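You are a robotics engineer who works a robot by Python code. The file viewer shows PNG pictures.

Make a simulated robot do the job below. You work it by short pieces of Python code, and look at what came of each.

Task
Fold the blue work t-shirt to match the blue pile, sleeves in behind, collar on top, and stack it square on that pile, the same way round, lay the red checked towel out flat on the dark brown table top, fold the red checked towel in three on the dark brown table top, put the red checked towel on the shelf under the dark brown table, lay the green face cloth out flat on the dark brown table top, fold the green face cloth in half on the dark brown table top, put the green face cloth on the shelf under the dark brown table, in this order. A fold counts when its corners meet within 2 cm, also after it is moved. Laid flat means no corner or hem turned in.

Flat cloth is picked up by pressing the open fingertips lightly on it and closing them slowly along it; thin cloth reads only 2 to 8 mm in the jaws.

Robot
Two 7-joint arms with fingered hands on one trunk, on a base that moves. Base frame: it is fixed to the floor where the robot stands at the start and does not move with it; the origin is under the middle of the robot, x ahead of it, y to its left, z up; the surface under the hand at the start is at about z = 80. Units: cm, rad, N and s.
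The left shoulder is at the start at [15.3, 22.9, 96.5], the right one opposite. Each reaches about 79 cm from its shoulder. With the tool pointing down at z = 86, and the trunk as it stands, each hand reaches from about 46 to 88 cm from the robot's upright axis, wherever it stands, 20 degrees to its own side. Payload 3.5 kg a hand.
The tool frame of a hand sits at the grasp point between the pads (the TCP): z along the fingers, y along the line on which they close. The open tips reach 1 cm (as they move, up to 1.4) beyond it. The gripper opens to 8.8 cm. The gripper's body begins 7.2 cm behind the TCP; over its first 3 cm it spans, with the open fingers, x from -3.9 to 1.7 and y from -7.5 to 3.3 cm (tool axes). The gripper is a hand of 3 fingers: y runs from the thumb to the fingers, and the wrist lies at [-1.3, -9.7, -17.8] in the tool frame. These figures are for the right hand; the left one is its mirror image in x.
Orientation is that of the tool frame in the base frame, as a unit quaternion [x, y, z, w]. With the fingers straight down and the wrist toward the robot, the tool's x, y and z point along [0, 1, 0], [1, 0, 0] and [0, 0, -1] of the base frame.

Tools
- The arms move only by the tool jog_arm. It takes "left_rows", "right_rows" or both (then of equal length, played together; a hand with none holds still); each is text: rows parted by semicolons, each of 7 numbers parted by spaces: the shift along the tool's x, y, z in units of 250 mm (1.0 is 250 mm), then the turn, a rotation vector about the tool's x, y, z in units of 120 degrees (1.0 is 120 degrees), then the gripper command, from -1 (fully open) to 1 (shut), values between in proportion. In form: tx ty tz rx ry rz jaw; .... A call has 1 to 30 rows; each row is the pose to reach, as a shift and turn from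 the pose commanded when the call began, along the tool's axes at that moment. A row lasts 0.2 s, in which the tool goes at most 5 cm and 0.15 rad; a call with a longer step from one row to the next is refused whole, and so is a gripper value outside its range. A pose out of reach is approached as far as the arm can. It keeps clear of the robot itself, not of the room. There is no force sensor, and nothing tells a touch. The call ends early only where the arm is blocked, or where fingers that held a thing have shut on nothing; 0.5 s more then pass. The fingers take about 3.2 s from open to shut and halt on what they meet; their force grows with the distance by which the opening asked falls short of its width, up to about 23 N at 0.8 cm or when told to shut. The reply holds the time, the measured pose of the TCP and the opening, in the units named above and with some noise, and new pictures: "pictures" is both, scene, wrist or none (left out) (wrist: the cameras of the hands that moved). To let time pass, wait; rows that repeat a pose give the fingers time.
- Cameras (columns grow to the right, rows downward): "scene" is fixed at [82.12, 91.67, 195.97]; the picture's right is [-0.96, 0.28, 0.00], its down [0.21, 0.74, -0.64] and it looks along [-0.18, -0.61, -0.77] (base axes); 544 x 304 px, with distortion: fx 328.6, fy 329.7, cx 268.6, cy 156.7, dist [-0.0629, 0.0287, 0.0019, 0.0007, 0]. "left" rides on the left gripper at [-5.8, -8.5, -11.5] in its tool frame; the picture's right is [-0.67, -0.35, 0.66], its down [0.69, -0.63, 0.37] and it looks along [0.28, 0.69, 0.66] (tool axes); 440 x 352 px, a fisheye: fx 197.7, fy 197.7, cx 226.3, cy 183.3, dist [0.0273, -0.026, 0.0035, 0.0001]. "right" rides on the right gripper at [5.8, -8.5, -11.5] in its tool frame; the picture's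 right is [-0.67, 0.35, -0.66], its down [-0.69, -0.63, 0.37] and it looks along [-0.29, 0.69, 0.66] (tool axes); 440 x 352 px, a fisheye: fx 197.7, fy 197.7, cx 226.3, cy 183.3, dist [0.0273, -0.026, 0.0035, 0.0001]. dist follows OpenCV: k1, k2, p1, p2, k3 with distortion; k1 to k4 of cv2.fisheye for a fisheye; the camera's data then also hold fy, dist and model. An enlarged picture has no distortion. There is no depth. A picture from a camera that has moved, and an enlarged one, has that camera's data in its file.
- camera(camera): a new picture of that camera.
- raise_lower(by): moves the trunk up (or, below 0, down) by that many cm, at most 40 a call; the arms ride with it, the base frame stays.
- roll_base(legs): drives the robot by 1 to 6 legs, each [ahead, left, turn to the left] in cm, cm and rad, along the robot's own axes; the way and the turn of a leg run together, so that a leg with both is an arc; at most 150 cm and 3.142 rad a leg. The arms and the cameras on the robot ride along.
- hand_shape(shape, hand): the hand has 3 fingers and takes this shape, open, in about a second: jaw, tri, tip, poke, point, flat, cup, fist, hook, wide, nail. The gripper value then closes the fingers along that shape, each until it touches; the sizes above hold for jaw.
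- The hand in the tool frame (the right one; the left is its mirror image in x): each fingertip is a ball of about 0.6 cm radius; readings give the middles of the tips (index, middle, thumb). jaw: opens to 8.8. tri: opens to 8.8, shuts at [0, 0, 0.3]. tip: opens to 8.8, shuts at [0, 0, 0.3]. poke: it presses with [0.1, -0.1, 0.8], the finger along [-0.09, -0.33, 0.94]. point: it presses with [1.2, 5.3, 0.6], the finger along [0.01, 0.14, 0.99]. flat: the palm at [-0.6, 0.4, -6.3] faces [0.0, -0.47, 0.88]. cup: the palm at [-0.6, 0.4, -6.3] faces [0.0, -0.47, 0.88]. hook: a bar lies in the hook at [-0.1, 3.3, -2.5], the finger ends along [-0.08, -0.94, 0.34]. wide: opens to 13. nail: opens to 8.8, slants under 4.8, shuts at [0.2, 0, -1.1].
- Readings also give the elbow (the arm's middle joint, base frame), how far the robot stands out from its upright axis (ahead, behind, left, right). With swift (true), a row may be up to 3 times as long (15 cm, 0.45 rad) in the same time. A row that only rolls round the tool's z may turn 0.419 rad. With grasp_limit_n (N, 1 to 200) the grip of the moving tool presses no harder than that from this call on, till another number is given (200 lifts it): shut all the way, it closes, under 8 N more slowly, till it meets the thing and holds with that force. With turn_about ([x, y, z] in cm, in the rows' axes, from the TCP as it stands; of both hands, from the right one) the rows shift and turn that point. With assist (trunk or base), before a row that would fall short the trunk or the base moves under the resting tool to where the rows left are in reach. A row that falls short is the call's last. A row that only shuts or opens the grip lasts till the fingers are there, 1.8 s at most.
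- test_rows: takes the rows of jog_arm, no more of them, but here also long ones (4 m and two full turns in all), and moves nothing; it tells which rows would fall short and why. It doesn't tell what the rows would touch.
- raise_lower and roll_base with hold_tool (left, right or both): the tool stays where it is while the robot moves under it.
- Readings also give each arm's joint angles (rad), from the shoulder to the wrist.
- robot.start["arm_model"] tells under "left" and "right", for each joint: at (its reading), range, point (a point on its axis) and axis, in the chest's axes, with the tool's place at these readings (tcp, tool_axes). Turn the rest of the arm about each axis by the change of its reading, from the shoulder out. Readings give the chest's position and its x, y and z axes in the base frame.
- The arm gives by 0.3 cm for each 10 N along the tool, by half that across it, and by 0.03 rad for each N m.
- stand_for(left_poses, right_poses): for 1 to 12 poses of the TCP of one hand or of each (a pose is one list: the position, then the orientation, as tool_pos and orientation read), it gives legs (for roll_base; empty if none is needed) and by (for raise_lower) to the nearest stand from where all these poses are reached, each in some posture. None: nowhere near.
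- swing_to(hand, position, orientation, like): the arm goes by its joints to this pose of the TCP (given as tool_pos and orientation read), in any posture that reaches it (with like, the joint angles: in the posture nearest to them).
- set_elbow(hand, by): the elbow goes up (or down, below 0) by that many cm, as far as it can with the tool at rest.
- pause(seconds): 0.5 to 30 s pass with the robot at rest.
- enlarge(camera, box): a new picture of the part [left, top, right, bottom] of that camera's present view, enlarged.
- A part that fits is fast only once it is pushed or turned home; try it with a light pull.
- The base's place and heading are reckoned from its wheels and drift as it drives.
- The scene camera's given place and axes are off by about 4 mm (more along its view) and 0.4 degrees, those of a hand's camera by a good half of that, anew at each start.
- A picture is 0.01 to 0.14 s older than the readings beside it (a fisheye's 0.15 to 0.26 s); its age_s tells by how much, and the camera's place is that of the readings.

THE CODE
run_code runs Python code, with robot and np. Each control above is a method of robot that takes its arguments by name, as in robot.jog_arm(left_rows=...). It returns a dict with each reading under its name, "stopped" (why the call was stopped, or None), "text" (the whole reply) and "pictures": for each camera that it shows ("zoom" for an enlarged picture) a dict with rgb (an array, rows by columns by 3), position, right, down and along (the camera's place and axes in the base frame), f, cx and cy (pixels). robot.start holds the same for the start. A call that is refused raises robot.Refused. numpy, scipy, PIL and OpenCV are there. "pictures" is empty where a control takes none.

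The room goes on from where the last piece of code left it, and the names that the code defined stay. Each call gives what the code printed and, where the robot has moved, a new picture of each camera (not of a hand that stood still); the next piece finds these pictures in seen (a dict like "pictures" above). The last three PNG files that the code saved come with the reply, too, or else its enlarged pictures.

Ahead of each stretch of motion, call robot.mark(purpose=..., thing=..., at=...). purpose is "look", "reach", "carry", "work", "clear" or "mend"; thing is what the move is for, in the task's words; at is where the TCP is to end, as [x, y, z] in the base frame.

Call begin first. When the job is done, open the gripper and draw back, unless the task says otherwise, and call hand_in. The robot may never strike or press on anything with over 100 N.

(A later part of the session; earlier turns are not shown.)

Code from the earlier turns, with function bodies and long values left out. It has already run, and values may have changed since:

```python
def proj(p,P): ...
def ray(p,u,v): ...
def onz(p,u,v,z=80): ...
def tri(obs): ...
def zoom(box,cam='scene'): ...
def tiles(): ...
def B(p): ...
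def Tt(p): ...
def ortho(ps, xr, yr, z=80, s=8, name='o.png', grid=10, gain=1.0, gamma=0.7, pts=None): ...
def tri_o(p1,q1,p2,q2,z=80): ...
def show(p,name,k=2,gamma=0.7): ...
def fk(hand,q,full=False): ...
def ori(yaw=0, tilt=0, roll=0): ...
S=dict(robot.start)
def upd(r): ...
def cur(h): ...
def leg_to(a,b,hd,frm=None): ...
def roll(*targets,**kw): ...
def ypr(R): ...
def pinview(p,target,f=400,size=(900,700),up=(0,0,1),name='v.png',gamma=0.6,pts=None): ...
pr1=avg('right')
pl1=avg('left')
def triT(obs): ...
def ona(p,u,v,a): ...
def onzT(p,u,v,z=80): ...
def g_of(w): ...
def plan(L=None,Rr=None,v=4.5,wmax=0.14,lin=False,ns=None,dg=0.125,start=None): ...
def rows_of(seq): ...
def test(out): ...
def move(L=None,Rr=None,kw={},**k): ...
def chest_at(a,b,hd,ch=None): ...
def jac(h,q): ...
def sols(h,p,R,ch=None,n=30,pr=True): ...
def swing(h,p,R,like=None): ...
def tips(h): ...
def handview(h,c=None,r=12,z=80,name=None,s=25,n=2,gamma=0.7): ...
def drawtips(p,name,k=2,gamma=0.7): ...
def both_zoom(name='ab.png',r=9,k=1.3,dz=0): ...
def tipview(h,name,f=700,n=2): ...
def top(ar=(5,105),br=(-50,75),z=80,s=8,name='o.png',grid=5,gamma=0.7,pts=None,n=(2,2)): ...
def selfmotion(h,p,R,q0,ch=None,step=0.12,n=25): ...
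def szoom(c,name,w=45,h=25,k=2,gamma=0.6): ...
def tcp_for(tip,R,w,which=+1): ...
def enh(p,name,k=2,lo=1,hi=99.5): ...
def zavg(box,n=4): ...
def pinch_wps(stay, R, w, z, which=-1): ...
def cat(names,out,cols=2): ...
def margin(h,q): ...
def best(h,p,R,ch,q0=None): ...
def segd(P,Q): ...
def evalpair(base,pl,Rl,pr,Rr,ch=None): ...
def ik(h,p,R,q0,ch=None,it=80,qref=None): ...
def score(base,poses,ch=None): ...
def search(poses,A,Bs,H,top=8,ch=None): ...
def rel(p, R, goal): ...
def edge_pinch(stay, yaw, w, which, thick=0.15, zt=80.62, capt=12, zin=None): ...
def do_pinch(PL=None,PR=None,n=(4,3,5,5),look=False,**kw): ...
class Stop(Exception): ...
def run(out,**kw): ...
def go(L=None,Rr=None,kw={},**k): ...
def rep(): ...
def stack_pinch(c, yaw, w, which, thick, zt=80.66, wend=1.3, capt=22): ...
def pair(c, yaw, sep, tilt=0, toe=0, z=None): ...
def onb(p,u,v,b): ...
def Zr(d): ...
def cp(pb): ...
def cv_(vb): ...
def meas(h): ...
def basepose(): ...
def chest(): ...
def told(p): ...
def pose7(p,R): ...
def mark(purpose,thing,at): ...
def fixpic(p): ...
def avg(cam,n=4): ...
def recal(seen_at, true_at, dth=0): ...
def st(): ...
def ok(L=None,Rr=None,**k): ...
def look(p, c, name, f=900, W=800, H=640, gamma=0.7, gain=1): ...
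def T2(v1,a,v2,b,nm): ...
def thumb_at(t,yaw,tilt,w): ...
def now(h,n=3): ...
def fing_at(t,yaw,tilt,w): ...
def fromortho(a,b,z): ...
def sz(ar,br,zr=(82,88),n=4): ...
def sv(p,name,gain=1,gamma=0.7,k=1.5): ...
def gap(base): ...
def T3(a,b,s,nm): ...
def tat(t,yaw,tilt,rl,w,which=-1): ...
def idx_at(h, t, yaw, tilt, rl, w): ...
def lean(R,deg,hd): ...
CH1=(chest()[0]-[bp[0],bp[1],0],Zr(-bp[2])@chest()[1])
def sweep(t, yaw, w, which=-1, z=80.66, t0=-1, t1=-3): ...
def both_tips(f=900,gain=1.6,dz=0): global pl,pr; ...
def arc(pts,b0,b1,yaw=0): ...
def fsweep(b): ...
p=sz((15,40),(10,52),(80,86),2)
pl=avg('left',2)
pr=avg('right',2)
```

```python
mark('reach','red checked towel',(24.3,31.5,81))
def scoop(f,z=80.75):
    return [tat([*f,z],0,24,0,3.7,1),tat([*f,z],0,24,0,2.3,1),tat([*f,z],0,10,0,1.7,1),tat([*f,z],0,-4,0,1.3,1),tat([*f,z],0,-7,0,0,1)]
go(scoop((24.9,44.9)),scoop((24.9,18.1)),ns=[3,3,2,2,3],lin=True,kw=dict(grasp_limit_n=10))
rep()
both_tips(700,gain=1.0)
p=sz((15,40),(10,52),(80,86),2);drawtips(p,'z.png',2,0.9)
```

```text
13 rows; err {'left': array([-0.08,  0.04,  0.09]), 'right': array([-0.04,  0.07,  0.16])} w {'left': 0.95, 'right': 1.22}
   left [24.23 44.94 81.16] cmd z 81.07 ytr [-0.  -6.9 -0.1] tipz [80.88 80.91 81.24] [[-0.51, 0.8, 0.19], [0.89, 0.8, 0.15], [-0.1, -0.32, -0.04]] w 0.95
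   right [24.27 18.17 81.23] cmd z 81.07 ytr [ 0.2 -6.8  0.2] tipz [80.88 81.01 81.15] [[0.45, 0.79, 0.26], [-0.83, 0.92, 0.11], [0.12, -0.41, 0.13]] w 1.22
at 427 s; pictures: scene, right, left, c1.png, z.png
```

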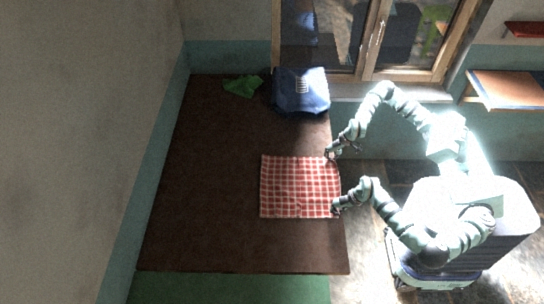

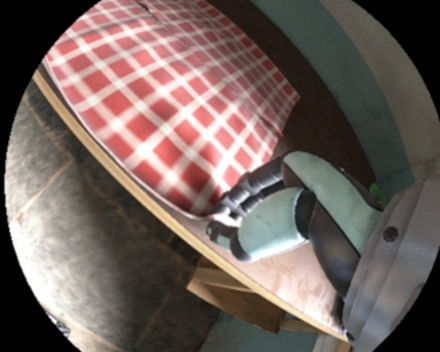

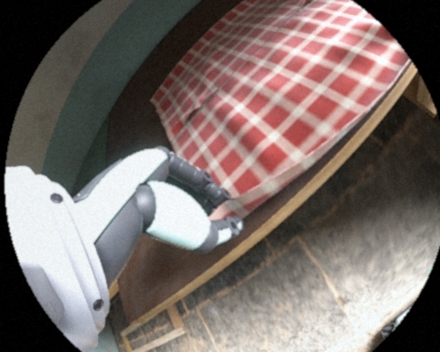

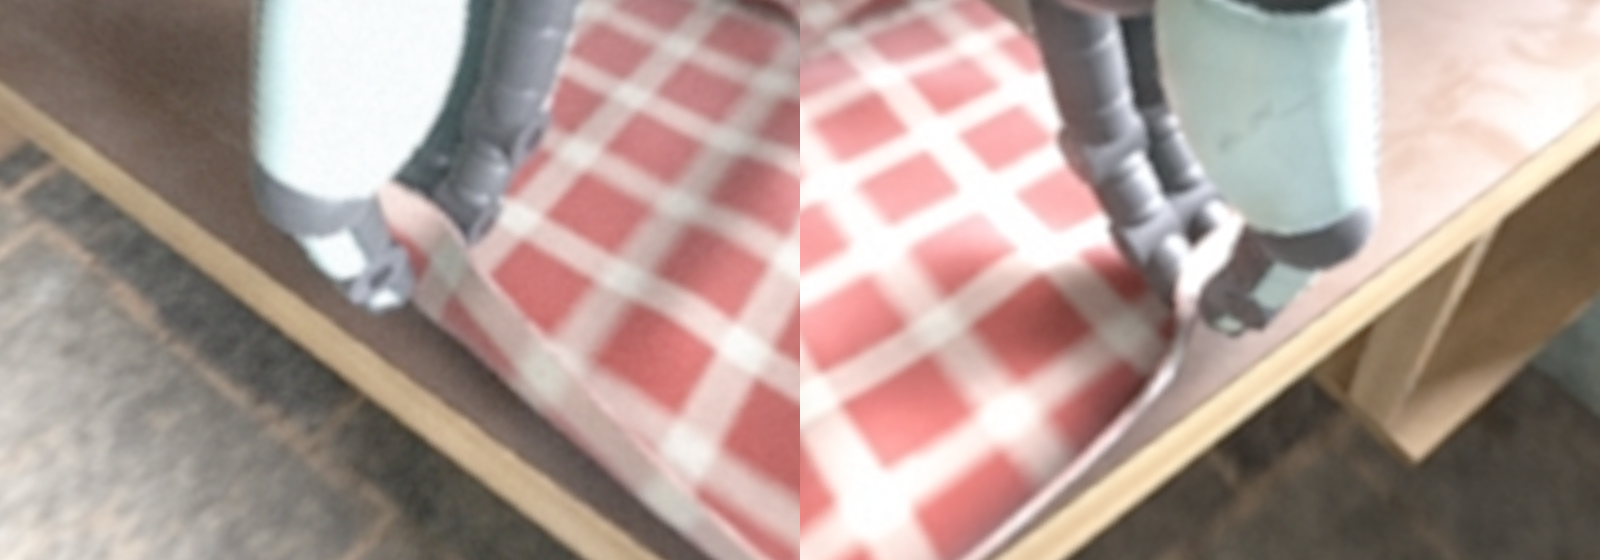

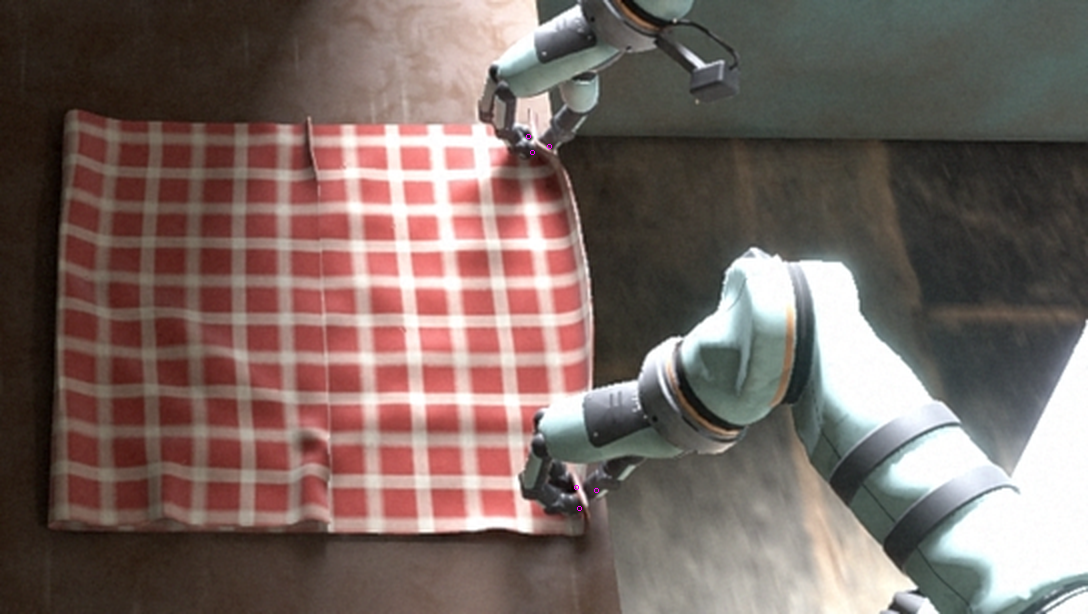

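```python
mark('work','red checked towel',(53,31.5,82.6))
go([((26.5,44.95,85.5),ori(0,-4),None),((32,45.0,89.5),ori(0,0),None)],[((26.5,18.1,85.5),ori(0,-4),None),((32,18.1,89.5),ori(0,0),None)],v=[2.2,2.8])
for h in('left','right'): print(h,Tt(cp(S[h+'_elbow'])).round(1))
bp=basepose();roll((bp[0]+16,bp[1],bp[2]))
rep()
go([((51.5,45.0,86),ori(0,0),None),((52.8,45.0,83.2),ori(0,-3),None)],[((51.5,18.1,86),ori(0,0),None),((52.8,18.1,83.2),ori(0,-3),None)],v=[2.4,1.6])
rep()
both_tips(500,gain=1.3,dz=-1)
p=sz((35,60),(10,52),(80,86),2);drawtips(p,'z.png',2,0.7)
ps=top((15,65),(5,55),z=80.5,s=18,name='t.png',n=(2,2))
```

```text
5 rows; err {'left': array([-0.08,  0.08,  0.14]), 'right': array([-0.07,  0.01,  0.17])} w {'left': 0.71, 'right': 0.54}
left [  1.7  66.2 102.2]
right [  1.2  -2.9 103.1]
roll [[16.0, -0.03, 0.0]] stopped None base [-25.5  32.    0.3]
   left [47.96 45.03 89.63] cmd z 0.00 ytr [0.  0.1 0.1] tipz [89.35 89.39 89.5 ] [[-0.4, 0.75, 0.28], [1.0, 0.69, 0.24], [-0.12, -0.38, 0.13]] w 0.71
   right [47.98 18.1  89.66] cmd z 0.00 ytr [0.2 0.2 0. ] tipz [89.34 89.34 89.49] [[0.46, 0.72, 0.32], [-0.86, 0.55, 0.32], [0.17, -0.49, 0.17]] w 0.54
5 rows; err {'left': array([ 0.03,  0.02, -0.04]), 'right': array([ 0.02, -0.01, -0.06])} w {'left': 0.71, 'right': 0.54}
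   left [52.83 45.02 83.16] cmd z 83.20 ytr [-0.2 -2.9  0. ] tipz [82.84 82.89 83.05] [[-0.4, 0.75, 0.28], [1.0, 0.69, 0.24], [-0.12, -0.38, 0.13]] w 0.71
   right [52.82 18.09 83.14] cmd z 83.20 ytr [ 0.2 -3.  -0.1] tipz [82.78 82.79 83.  ] [[0.46, 0.72, 0.32], [-0.86, 0.55, 0.32], [0.17, -0.49, 0.17]] w 0.54
at 432 s; pictures: scene, right, left, c1.png, z.png, t.png
```

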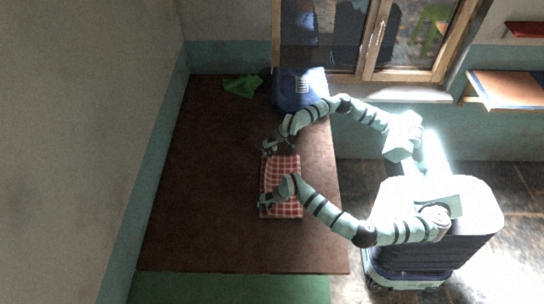

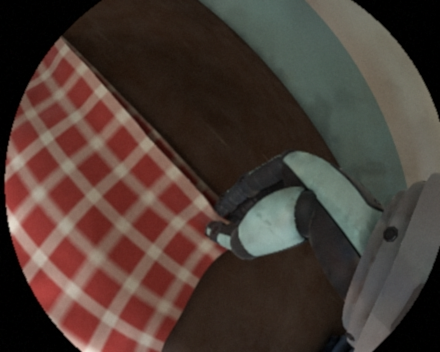

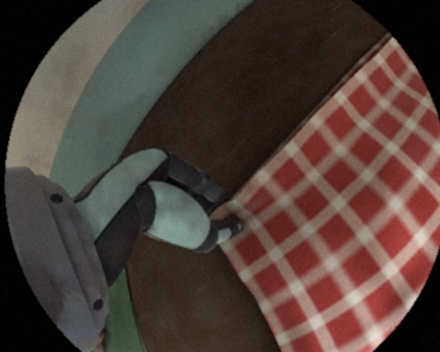

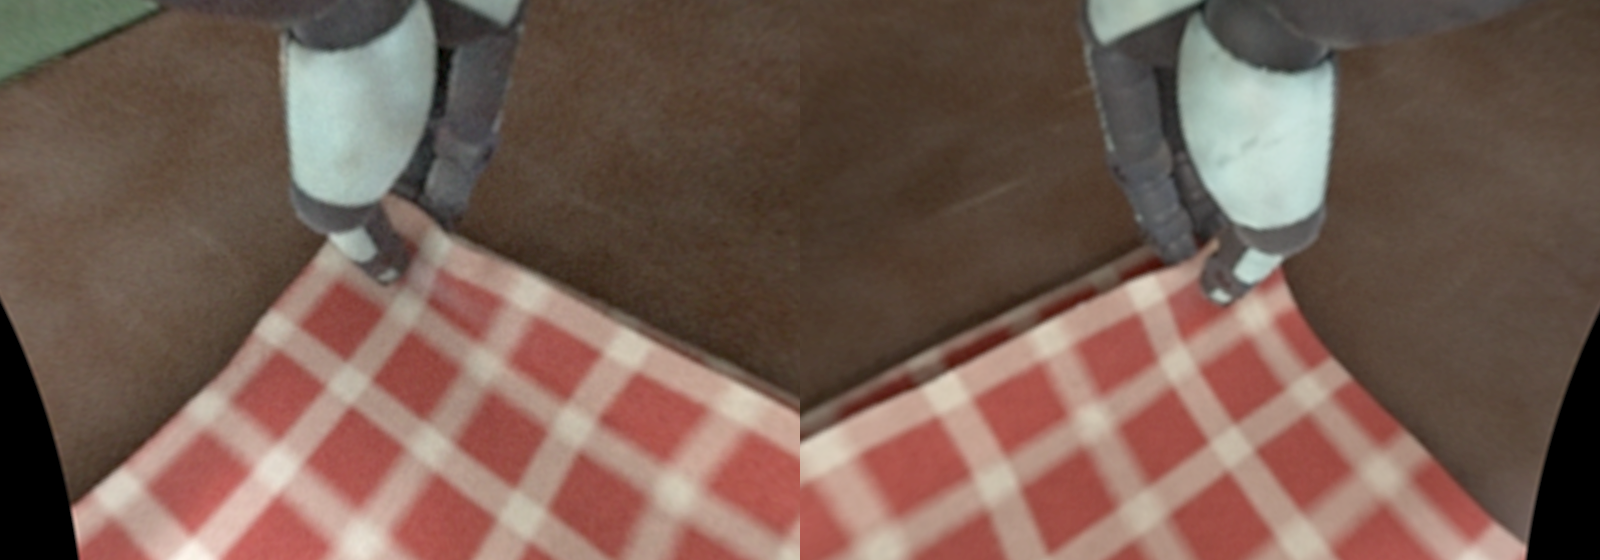

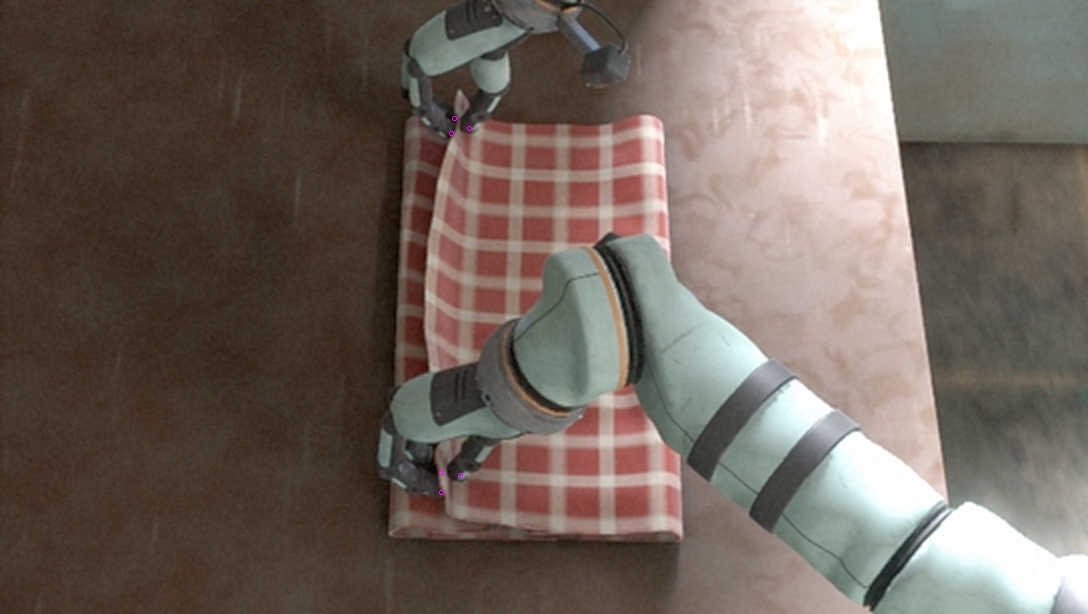

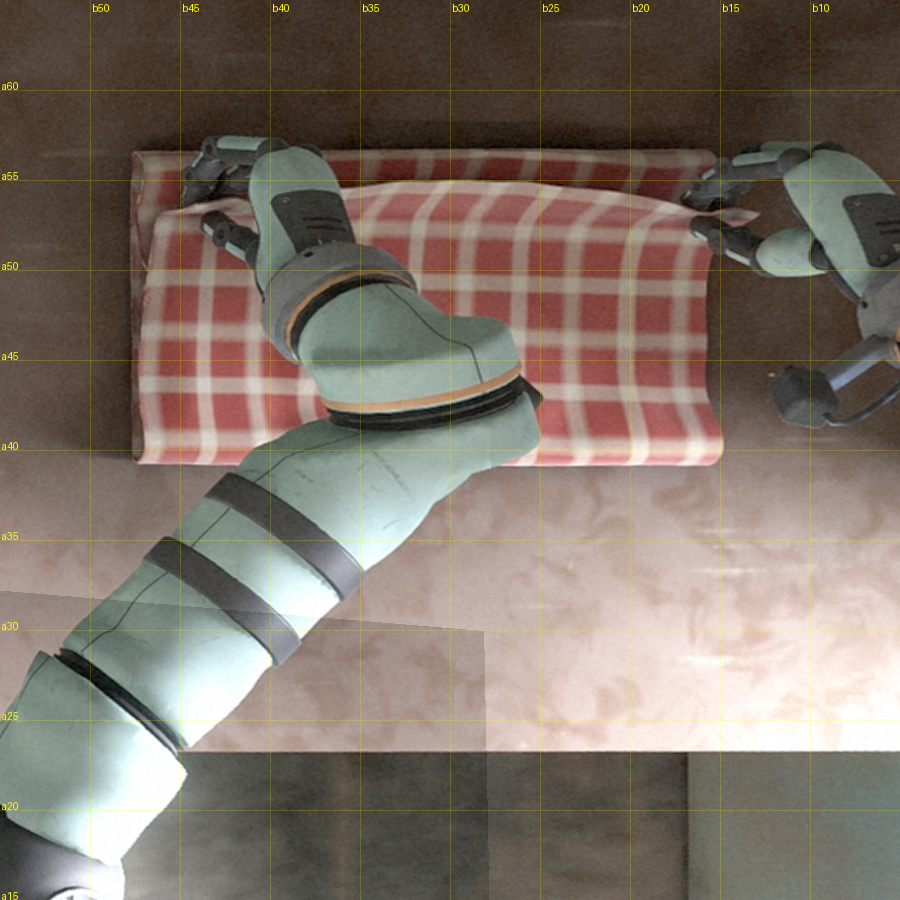

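```python
mark('clear','red checked towel',(55,31.5,86))
def relz(b): return [((53.5,b,82.5),ori(0,-3),None),tat([53.1,b,82.2],0,-3,0,2.5),tat([53.3,b,82.2],0,0,0,5.0),tat([52.6,b,85.5],0,0,0,5.0)]
go(relz(45.0),relz(18.2),ns=[1,4,4,2],lin=True)
rep()
both_tips(500,gain=1.3,dz=-4)
p=sz((35,60),(10,52),(80,86),2);drawtips(p,'z.png',2,0.7)
ps=top((15,65),(5,55),z=80.8,s=18,name='t.png',n=(2,2))
```

```text
11 rows; err {'left': array([-0.01,  0.08, -0.04]), 'right': array([-0.03,  0.01, -0.03])} w {'left': 4.86, 'right': 5.03}
   left [55.71 45.08 85.71] cmd z 85.75 ytr [-0.2 -0.2 -0. ] tipz [85.44 85.38 85.5 ] [[-0.48, 3.02, 0.26], [1.0, 3.15, 0.32], [0.02, -3.16, 0.22]] w 4.86
   right [55.69 18.21 85.72] cmd z 85.75 ytr [ 0.2 -0.3 -0. ] tipz [85.3  85.43 85.43] [[0.53, 3.13, 0.4], [-0.91, 3.1, 0.27], [-0.03, -3.27, 0.31]] w 5.03
at 435 s; pictures: scene, right, left, c1.png, z.png, t.png
```

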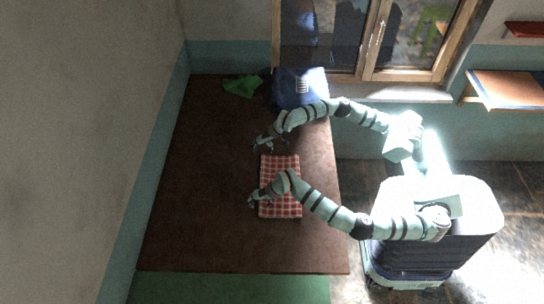

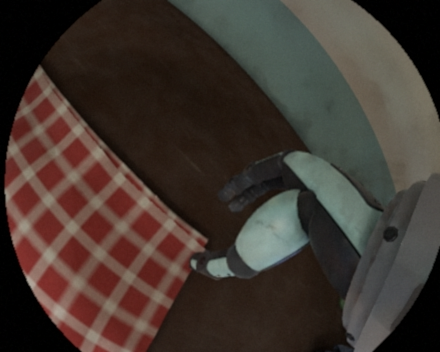

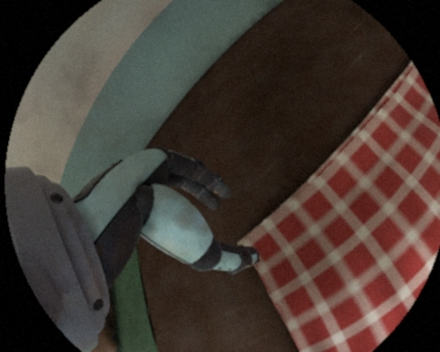

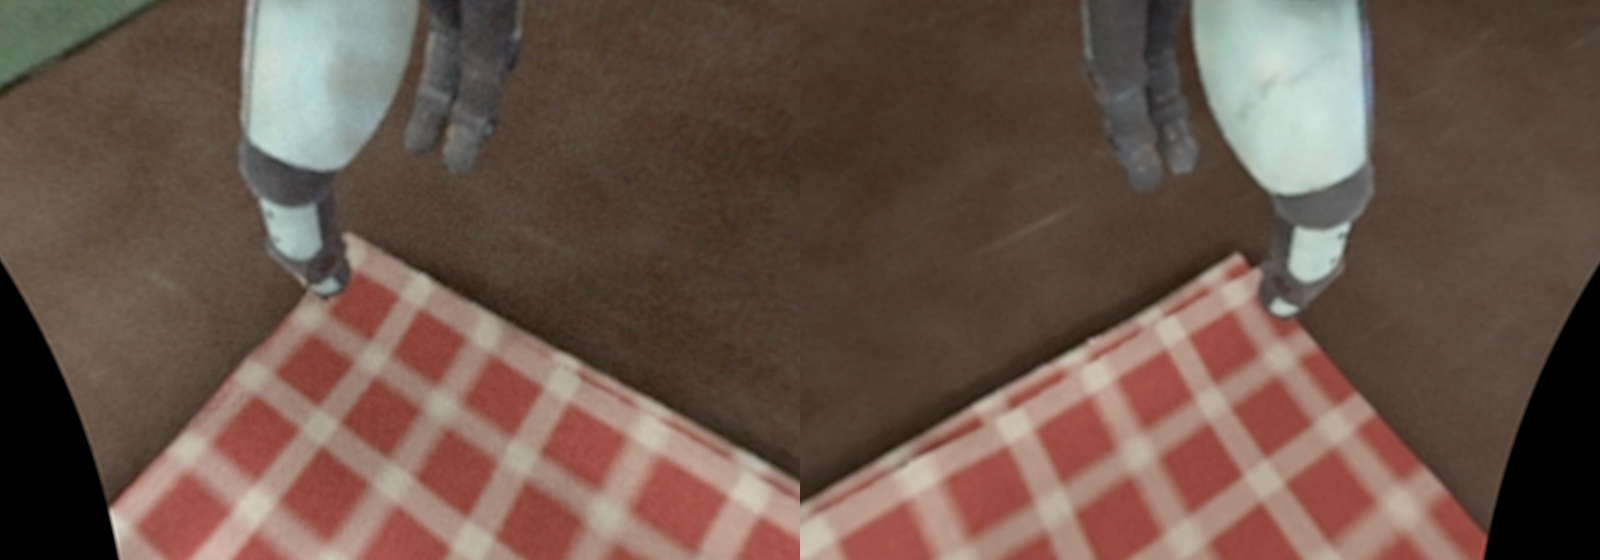

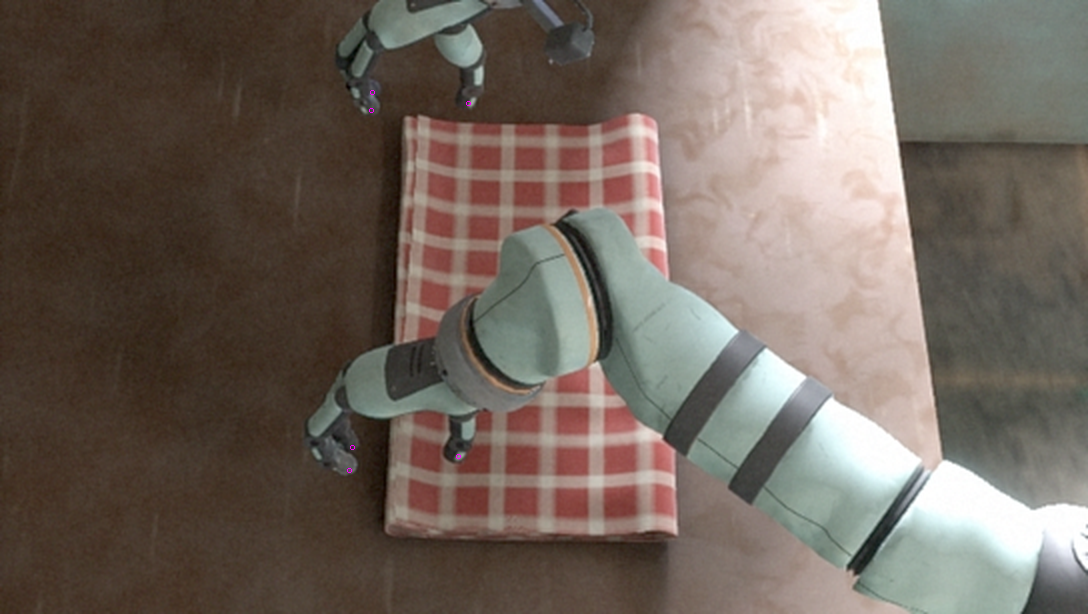

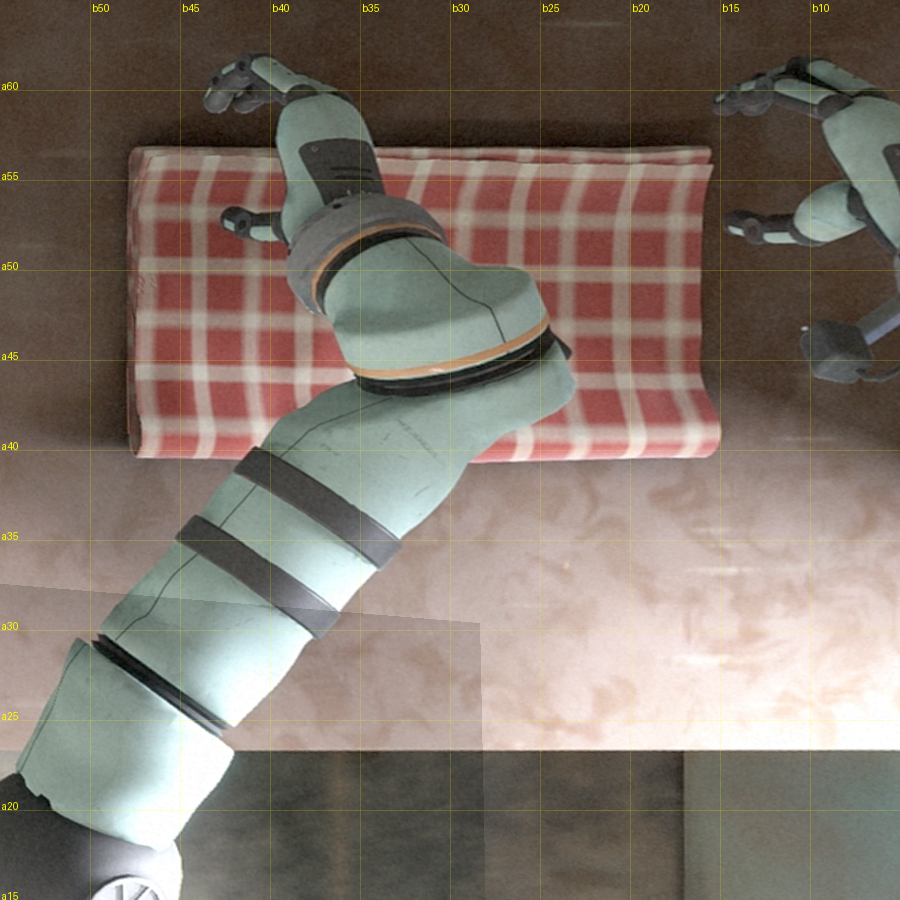

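```python
names=[k for k,v in globals().items() if isinstance(v,dict) and 'rgb' in v and 'position' in v]
ims=[]
for k in names:
    v=globals()[k];pos=Tt(v['position'])
    if pos[2]<150: print(k,pos.round(1),v['rgb'].shape,v.get('model'))
for h in('left','right'): print(h,Tt(robot.start['pictures'][h]['position']).round(1))
```

```text
pr [47.2 24.  97.1] (352, 440, 3) fisheye
zr [ 36.  -26.2 112.6] (440, 440, 3) None
pl [47.3 39.3 97.2] (352, 440, 3) fisheye
pr1 [ -5.4 -12.8 112.6] (352, 440, 3) fisheye
pl1 [ 15.3  15.3 123.7] (352, 440, 3) fisheye
vr [21.4 22.8 99.4] (640, 800, 3) None
vl [21.4 41.2 99.5] (640, 800, 3) None
vb [ 15.3  15.3 123.7] (700, 900, 3) None
pl2 [47.7 60.1 97.5] (352, 440, 3) fisheye
pr2 [29.8  4.5 93.7] (352, 440, 3) fisheye
pl_ [ 45.   32.5 101.4] (352, 440, 3) fisheye
pr_ [ 31.1  35.9 101.4] (352, 440, 3) fisheye
v2 [47.7 60.1 97.5] (650, 900, 3) None
v1 [47.4 55.3 93.3] (600, 900, 3) None
vl1 [ 45.3 -11.4 102.6] (640, 800, 3) None
vr1 [ 36.9   8.7 109.2] (640, 800, 3) None
vl2 [ 45.3 -11.4 102.6] (640, 800, 3) None
vr2 [ 36.9   8.7 109.2] (640, 800, 3) None
vl3 [ 41.5 -28.8  97.2] (640, 800, 3) None
vr3 [ 32.4 -28.2  97.1] (640, 800, 3) None
pp [61.4 -5.5 92.6] (640, 800, 3) None
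left [ 47.7   6.6 123.7]
right [ 36.  -26.2 112.6]
at 435 s; pictures: none, as the robot has not moved
```

```python
vs1=look(pr1,(30,-20,52),'a1.png',f=900,gain=1.5);vs2=look(pl1,(28,-20,52),'a2.png',f=1000,gain=1.5);cat(['a1.png','a2.png'],'c1.png')
ortho(pr1,(10,70),(-50,10),z=46.5,s=14,name='t.png',grid=5,gain=1.6)
```

```text
at 435 s; pictures: c1.png, t.png
```

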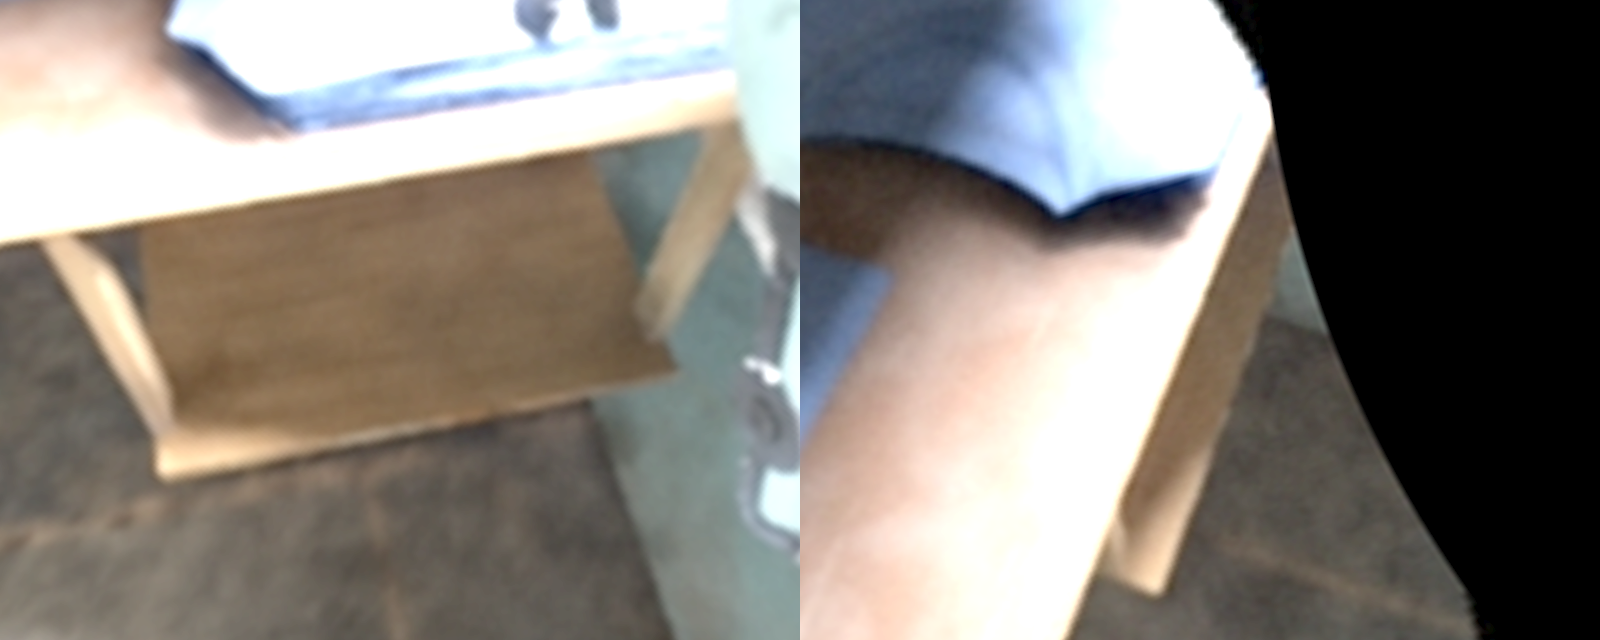

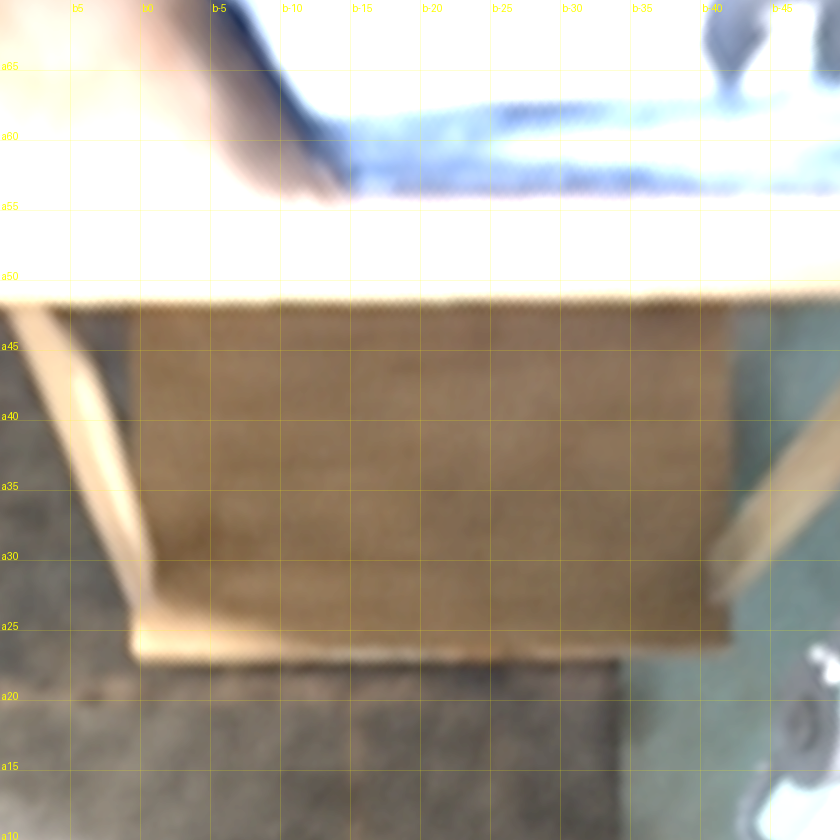

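```python
mark('reach','red checked towel',(53,31.6,81))
def sw3(t,w,z=80.85): return [tat([t[0],t[1],83.2],0,-2,0,w),tat([*t,z],0,-2.5,0,w),tat([*t,z],0,-4.5,0,w/2),tat([*t,z+0.05],0,-8,0,0)]
go(sw3((52.4,42.1),4.6),sw3((52.4,21.1),4.6),ns=[2,2,5,6],lin=True,kw=dict(grasp_limit_n=10))
rep()
both_tips(700,gain=1.3)
p=sz((35,60),(10,52),(80,86),2);drawtips(p,'z.png',2,0.7)
```

```text
15 rows; err {'left': array([-0.03, -0.  , -0.  ]), 'right': array([-0.  , -0.01,  0.01])} w {'left': 0.99, 'right': 0.99}
   left [53.02 42.1  81.06] cmd z 81.06 ytr [-0.1 -7.9  0. ] tipz [80.79 80.81 81.17] [[-0.41, 0.79, 0.16], [0.88, 0.82, 0.14], [-0.05, -0.5, -0.04]] w 0.99
   right [53.05 21.09 81.07] cmd z 81.06 ytr [ 0.2 -8.2 -0.1] tipz [80.74 80.7  81.18] [[0.52, 0.85, 0.21], [-0.95, 0.87, 0.25], [0.2, -0.32, -0.07]] w 0.99
at 439 s; pictures: scene, right, left, c1.png, z.png
```

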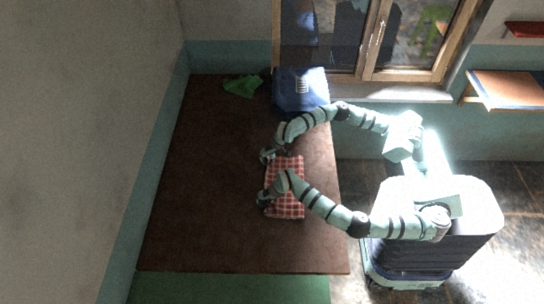

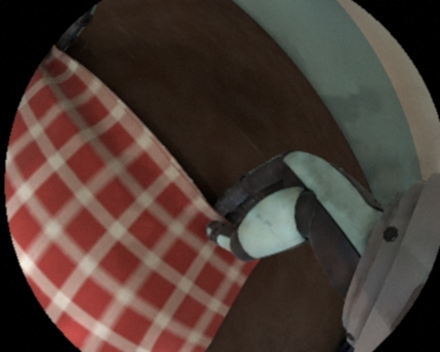

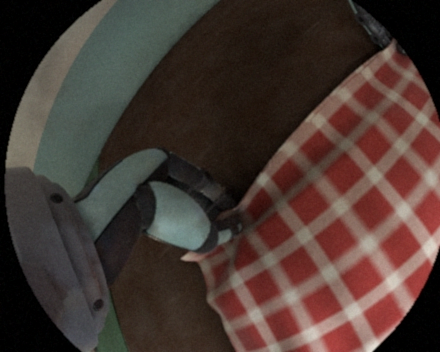

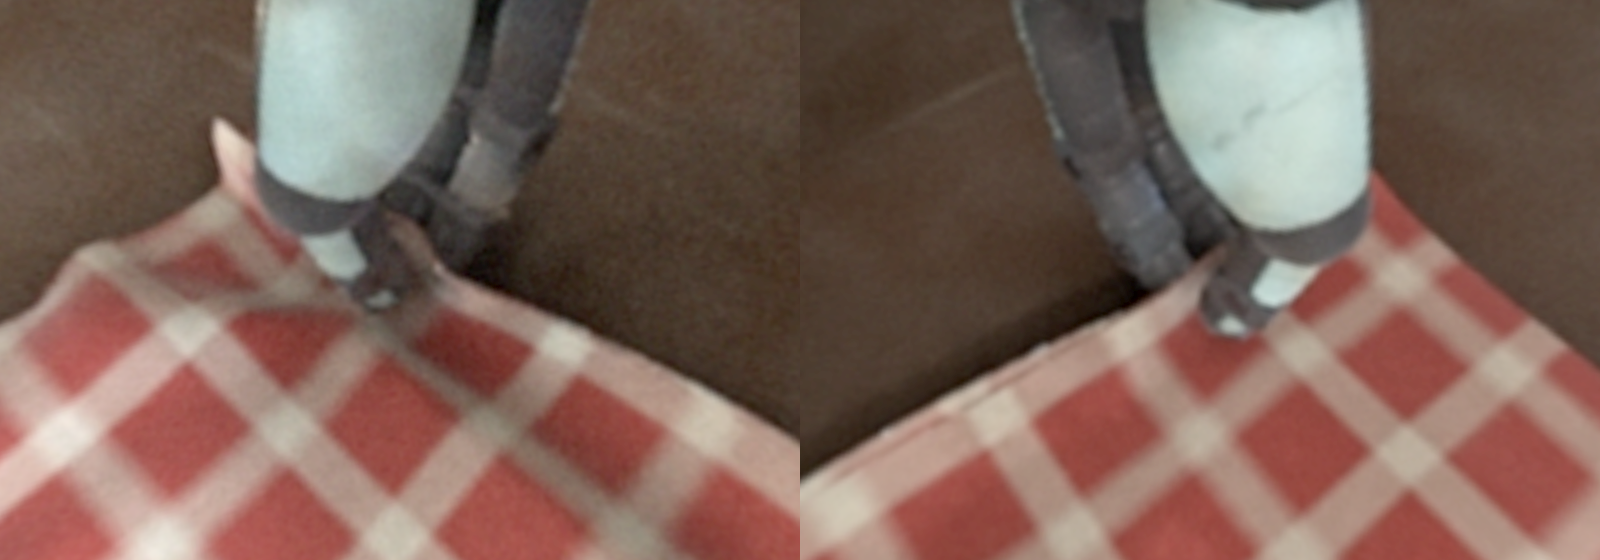

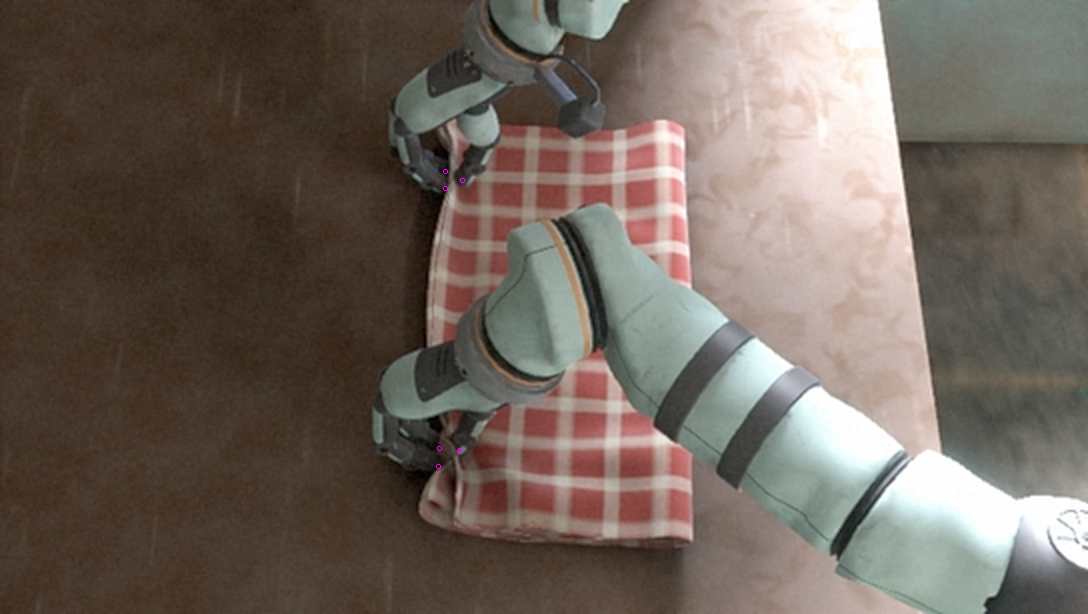

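```python
mark('carry','red checked towel',(54,-20.5,48))
go([((51.5,42.1,84.5),ori(0,0),None),((48,42.1,88.5),ori(0,8),None)],[((51.5,21.1,84.5),ori(0,0),None),((48,21.1,88.5),ori(0,8),None)],v=2)
rep()
both_tips(500,gain=1.3,dz=-2)
p=sz((35,58),(12,50),(80,89),2);drawtips(p,'z.png',2,0.7)
p=sz((38,54),(40,50),(80,89),2);drawtips(p,'z2.png',1.6,0.7)
```

```text
5 rows; err {'left': array([-0.03,  0.04, -0.03]), 'right': array([-0.14, -0.05, -0.02])} w {'left': 0.71, 'right': 0.82}
   left [47.97 42.14 88.47] cmd z 88.50 ytr [0.  8.  0.2] tipz [88.28 88.35 88.34] [[-0.48, 0.72, 0.29], [0.84, 0.76, 0.23], [-0.02, -0.35, 0.08]] w 0.71
   right [47.86 21.05 88.48] cmd z 88.50 ytr [0.  7.9 0.1] tipz [88.3  88.39 88.51] [[0.47, 0.85, 0.3], [-1.06, 0.82, 0.2], [0.2, -0.32, -0.07]] w 0.82
at 441 s; pictures: scene, right, left, c1.png, z.png, z2.png
```

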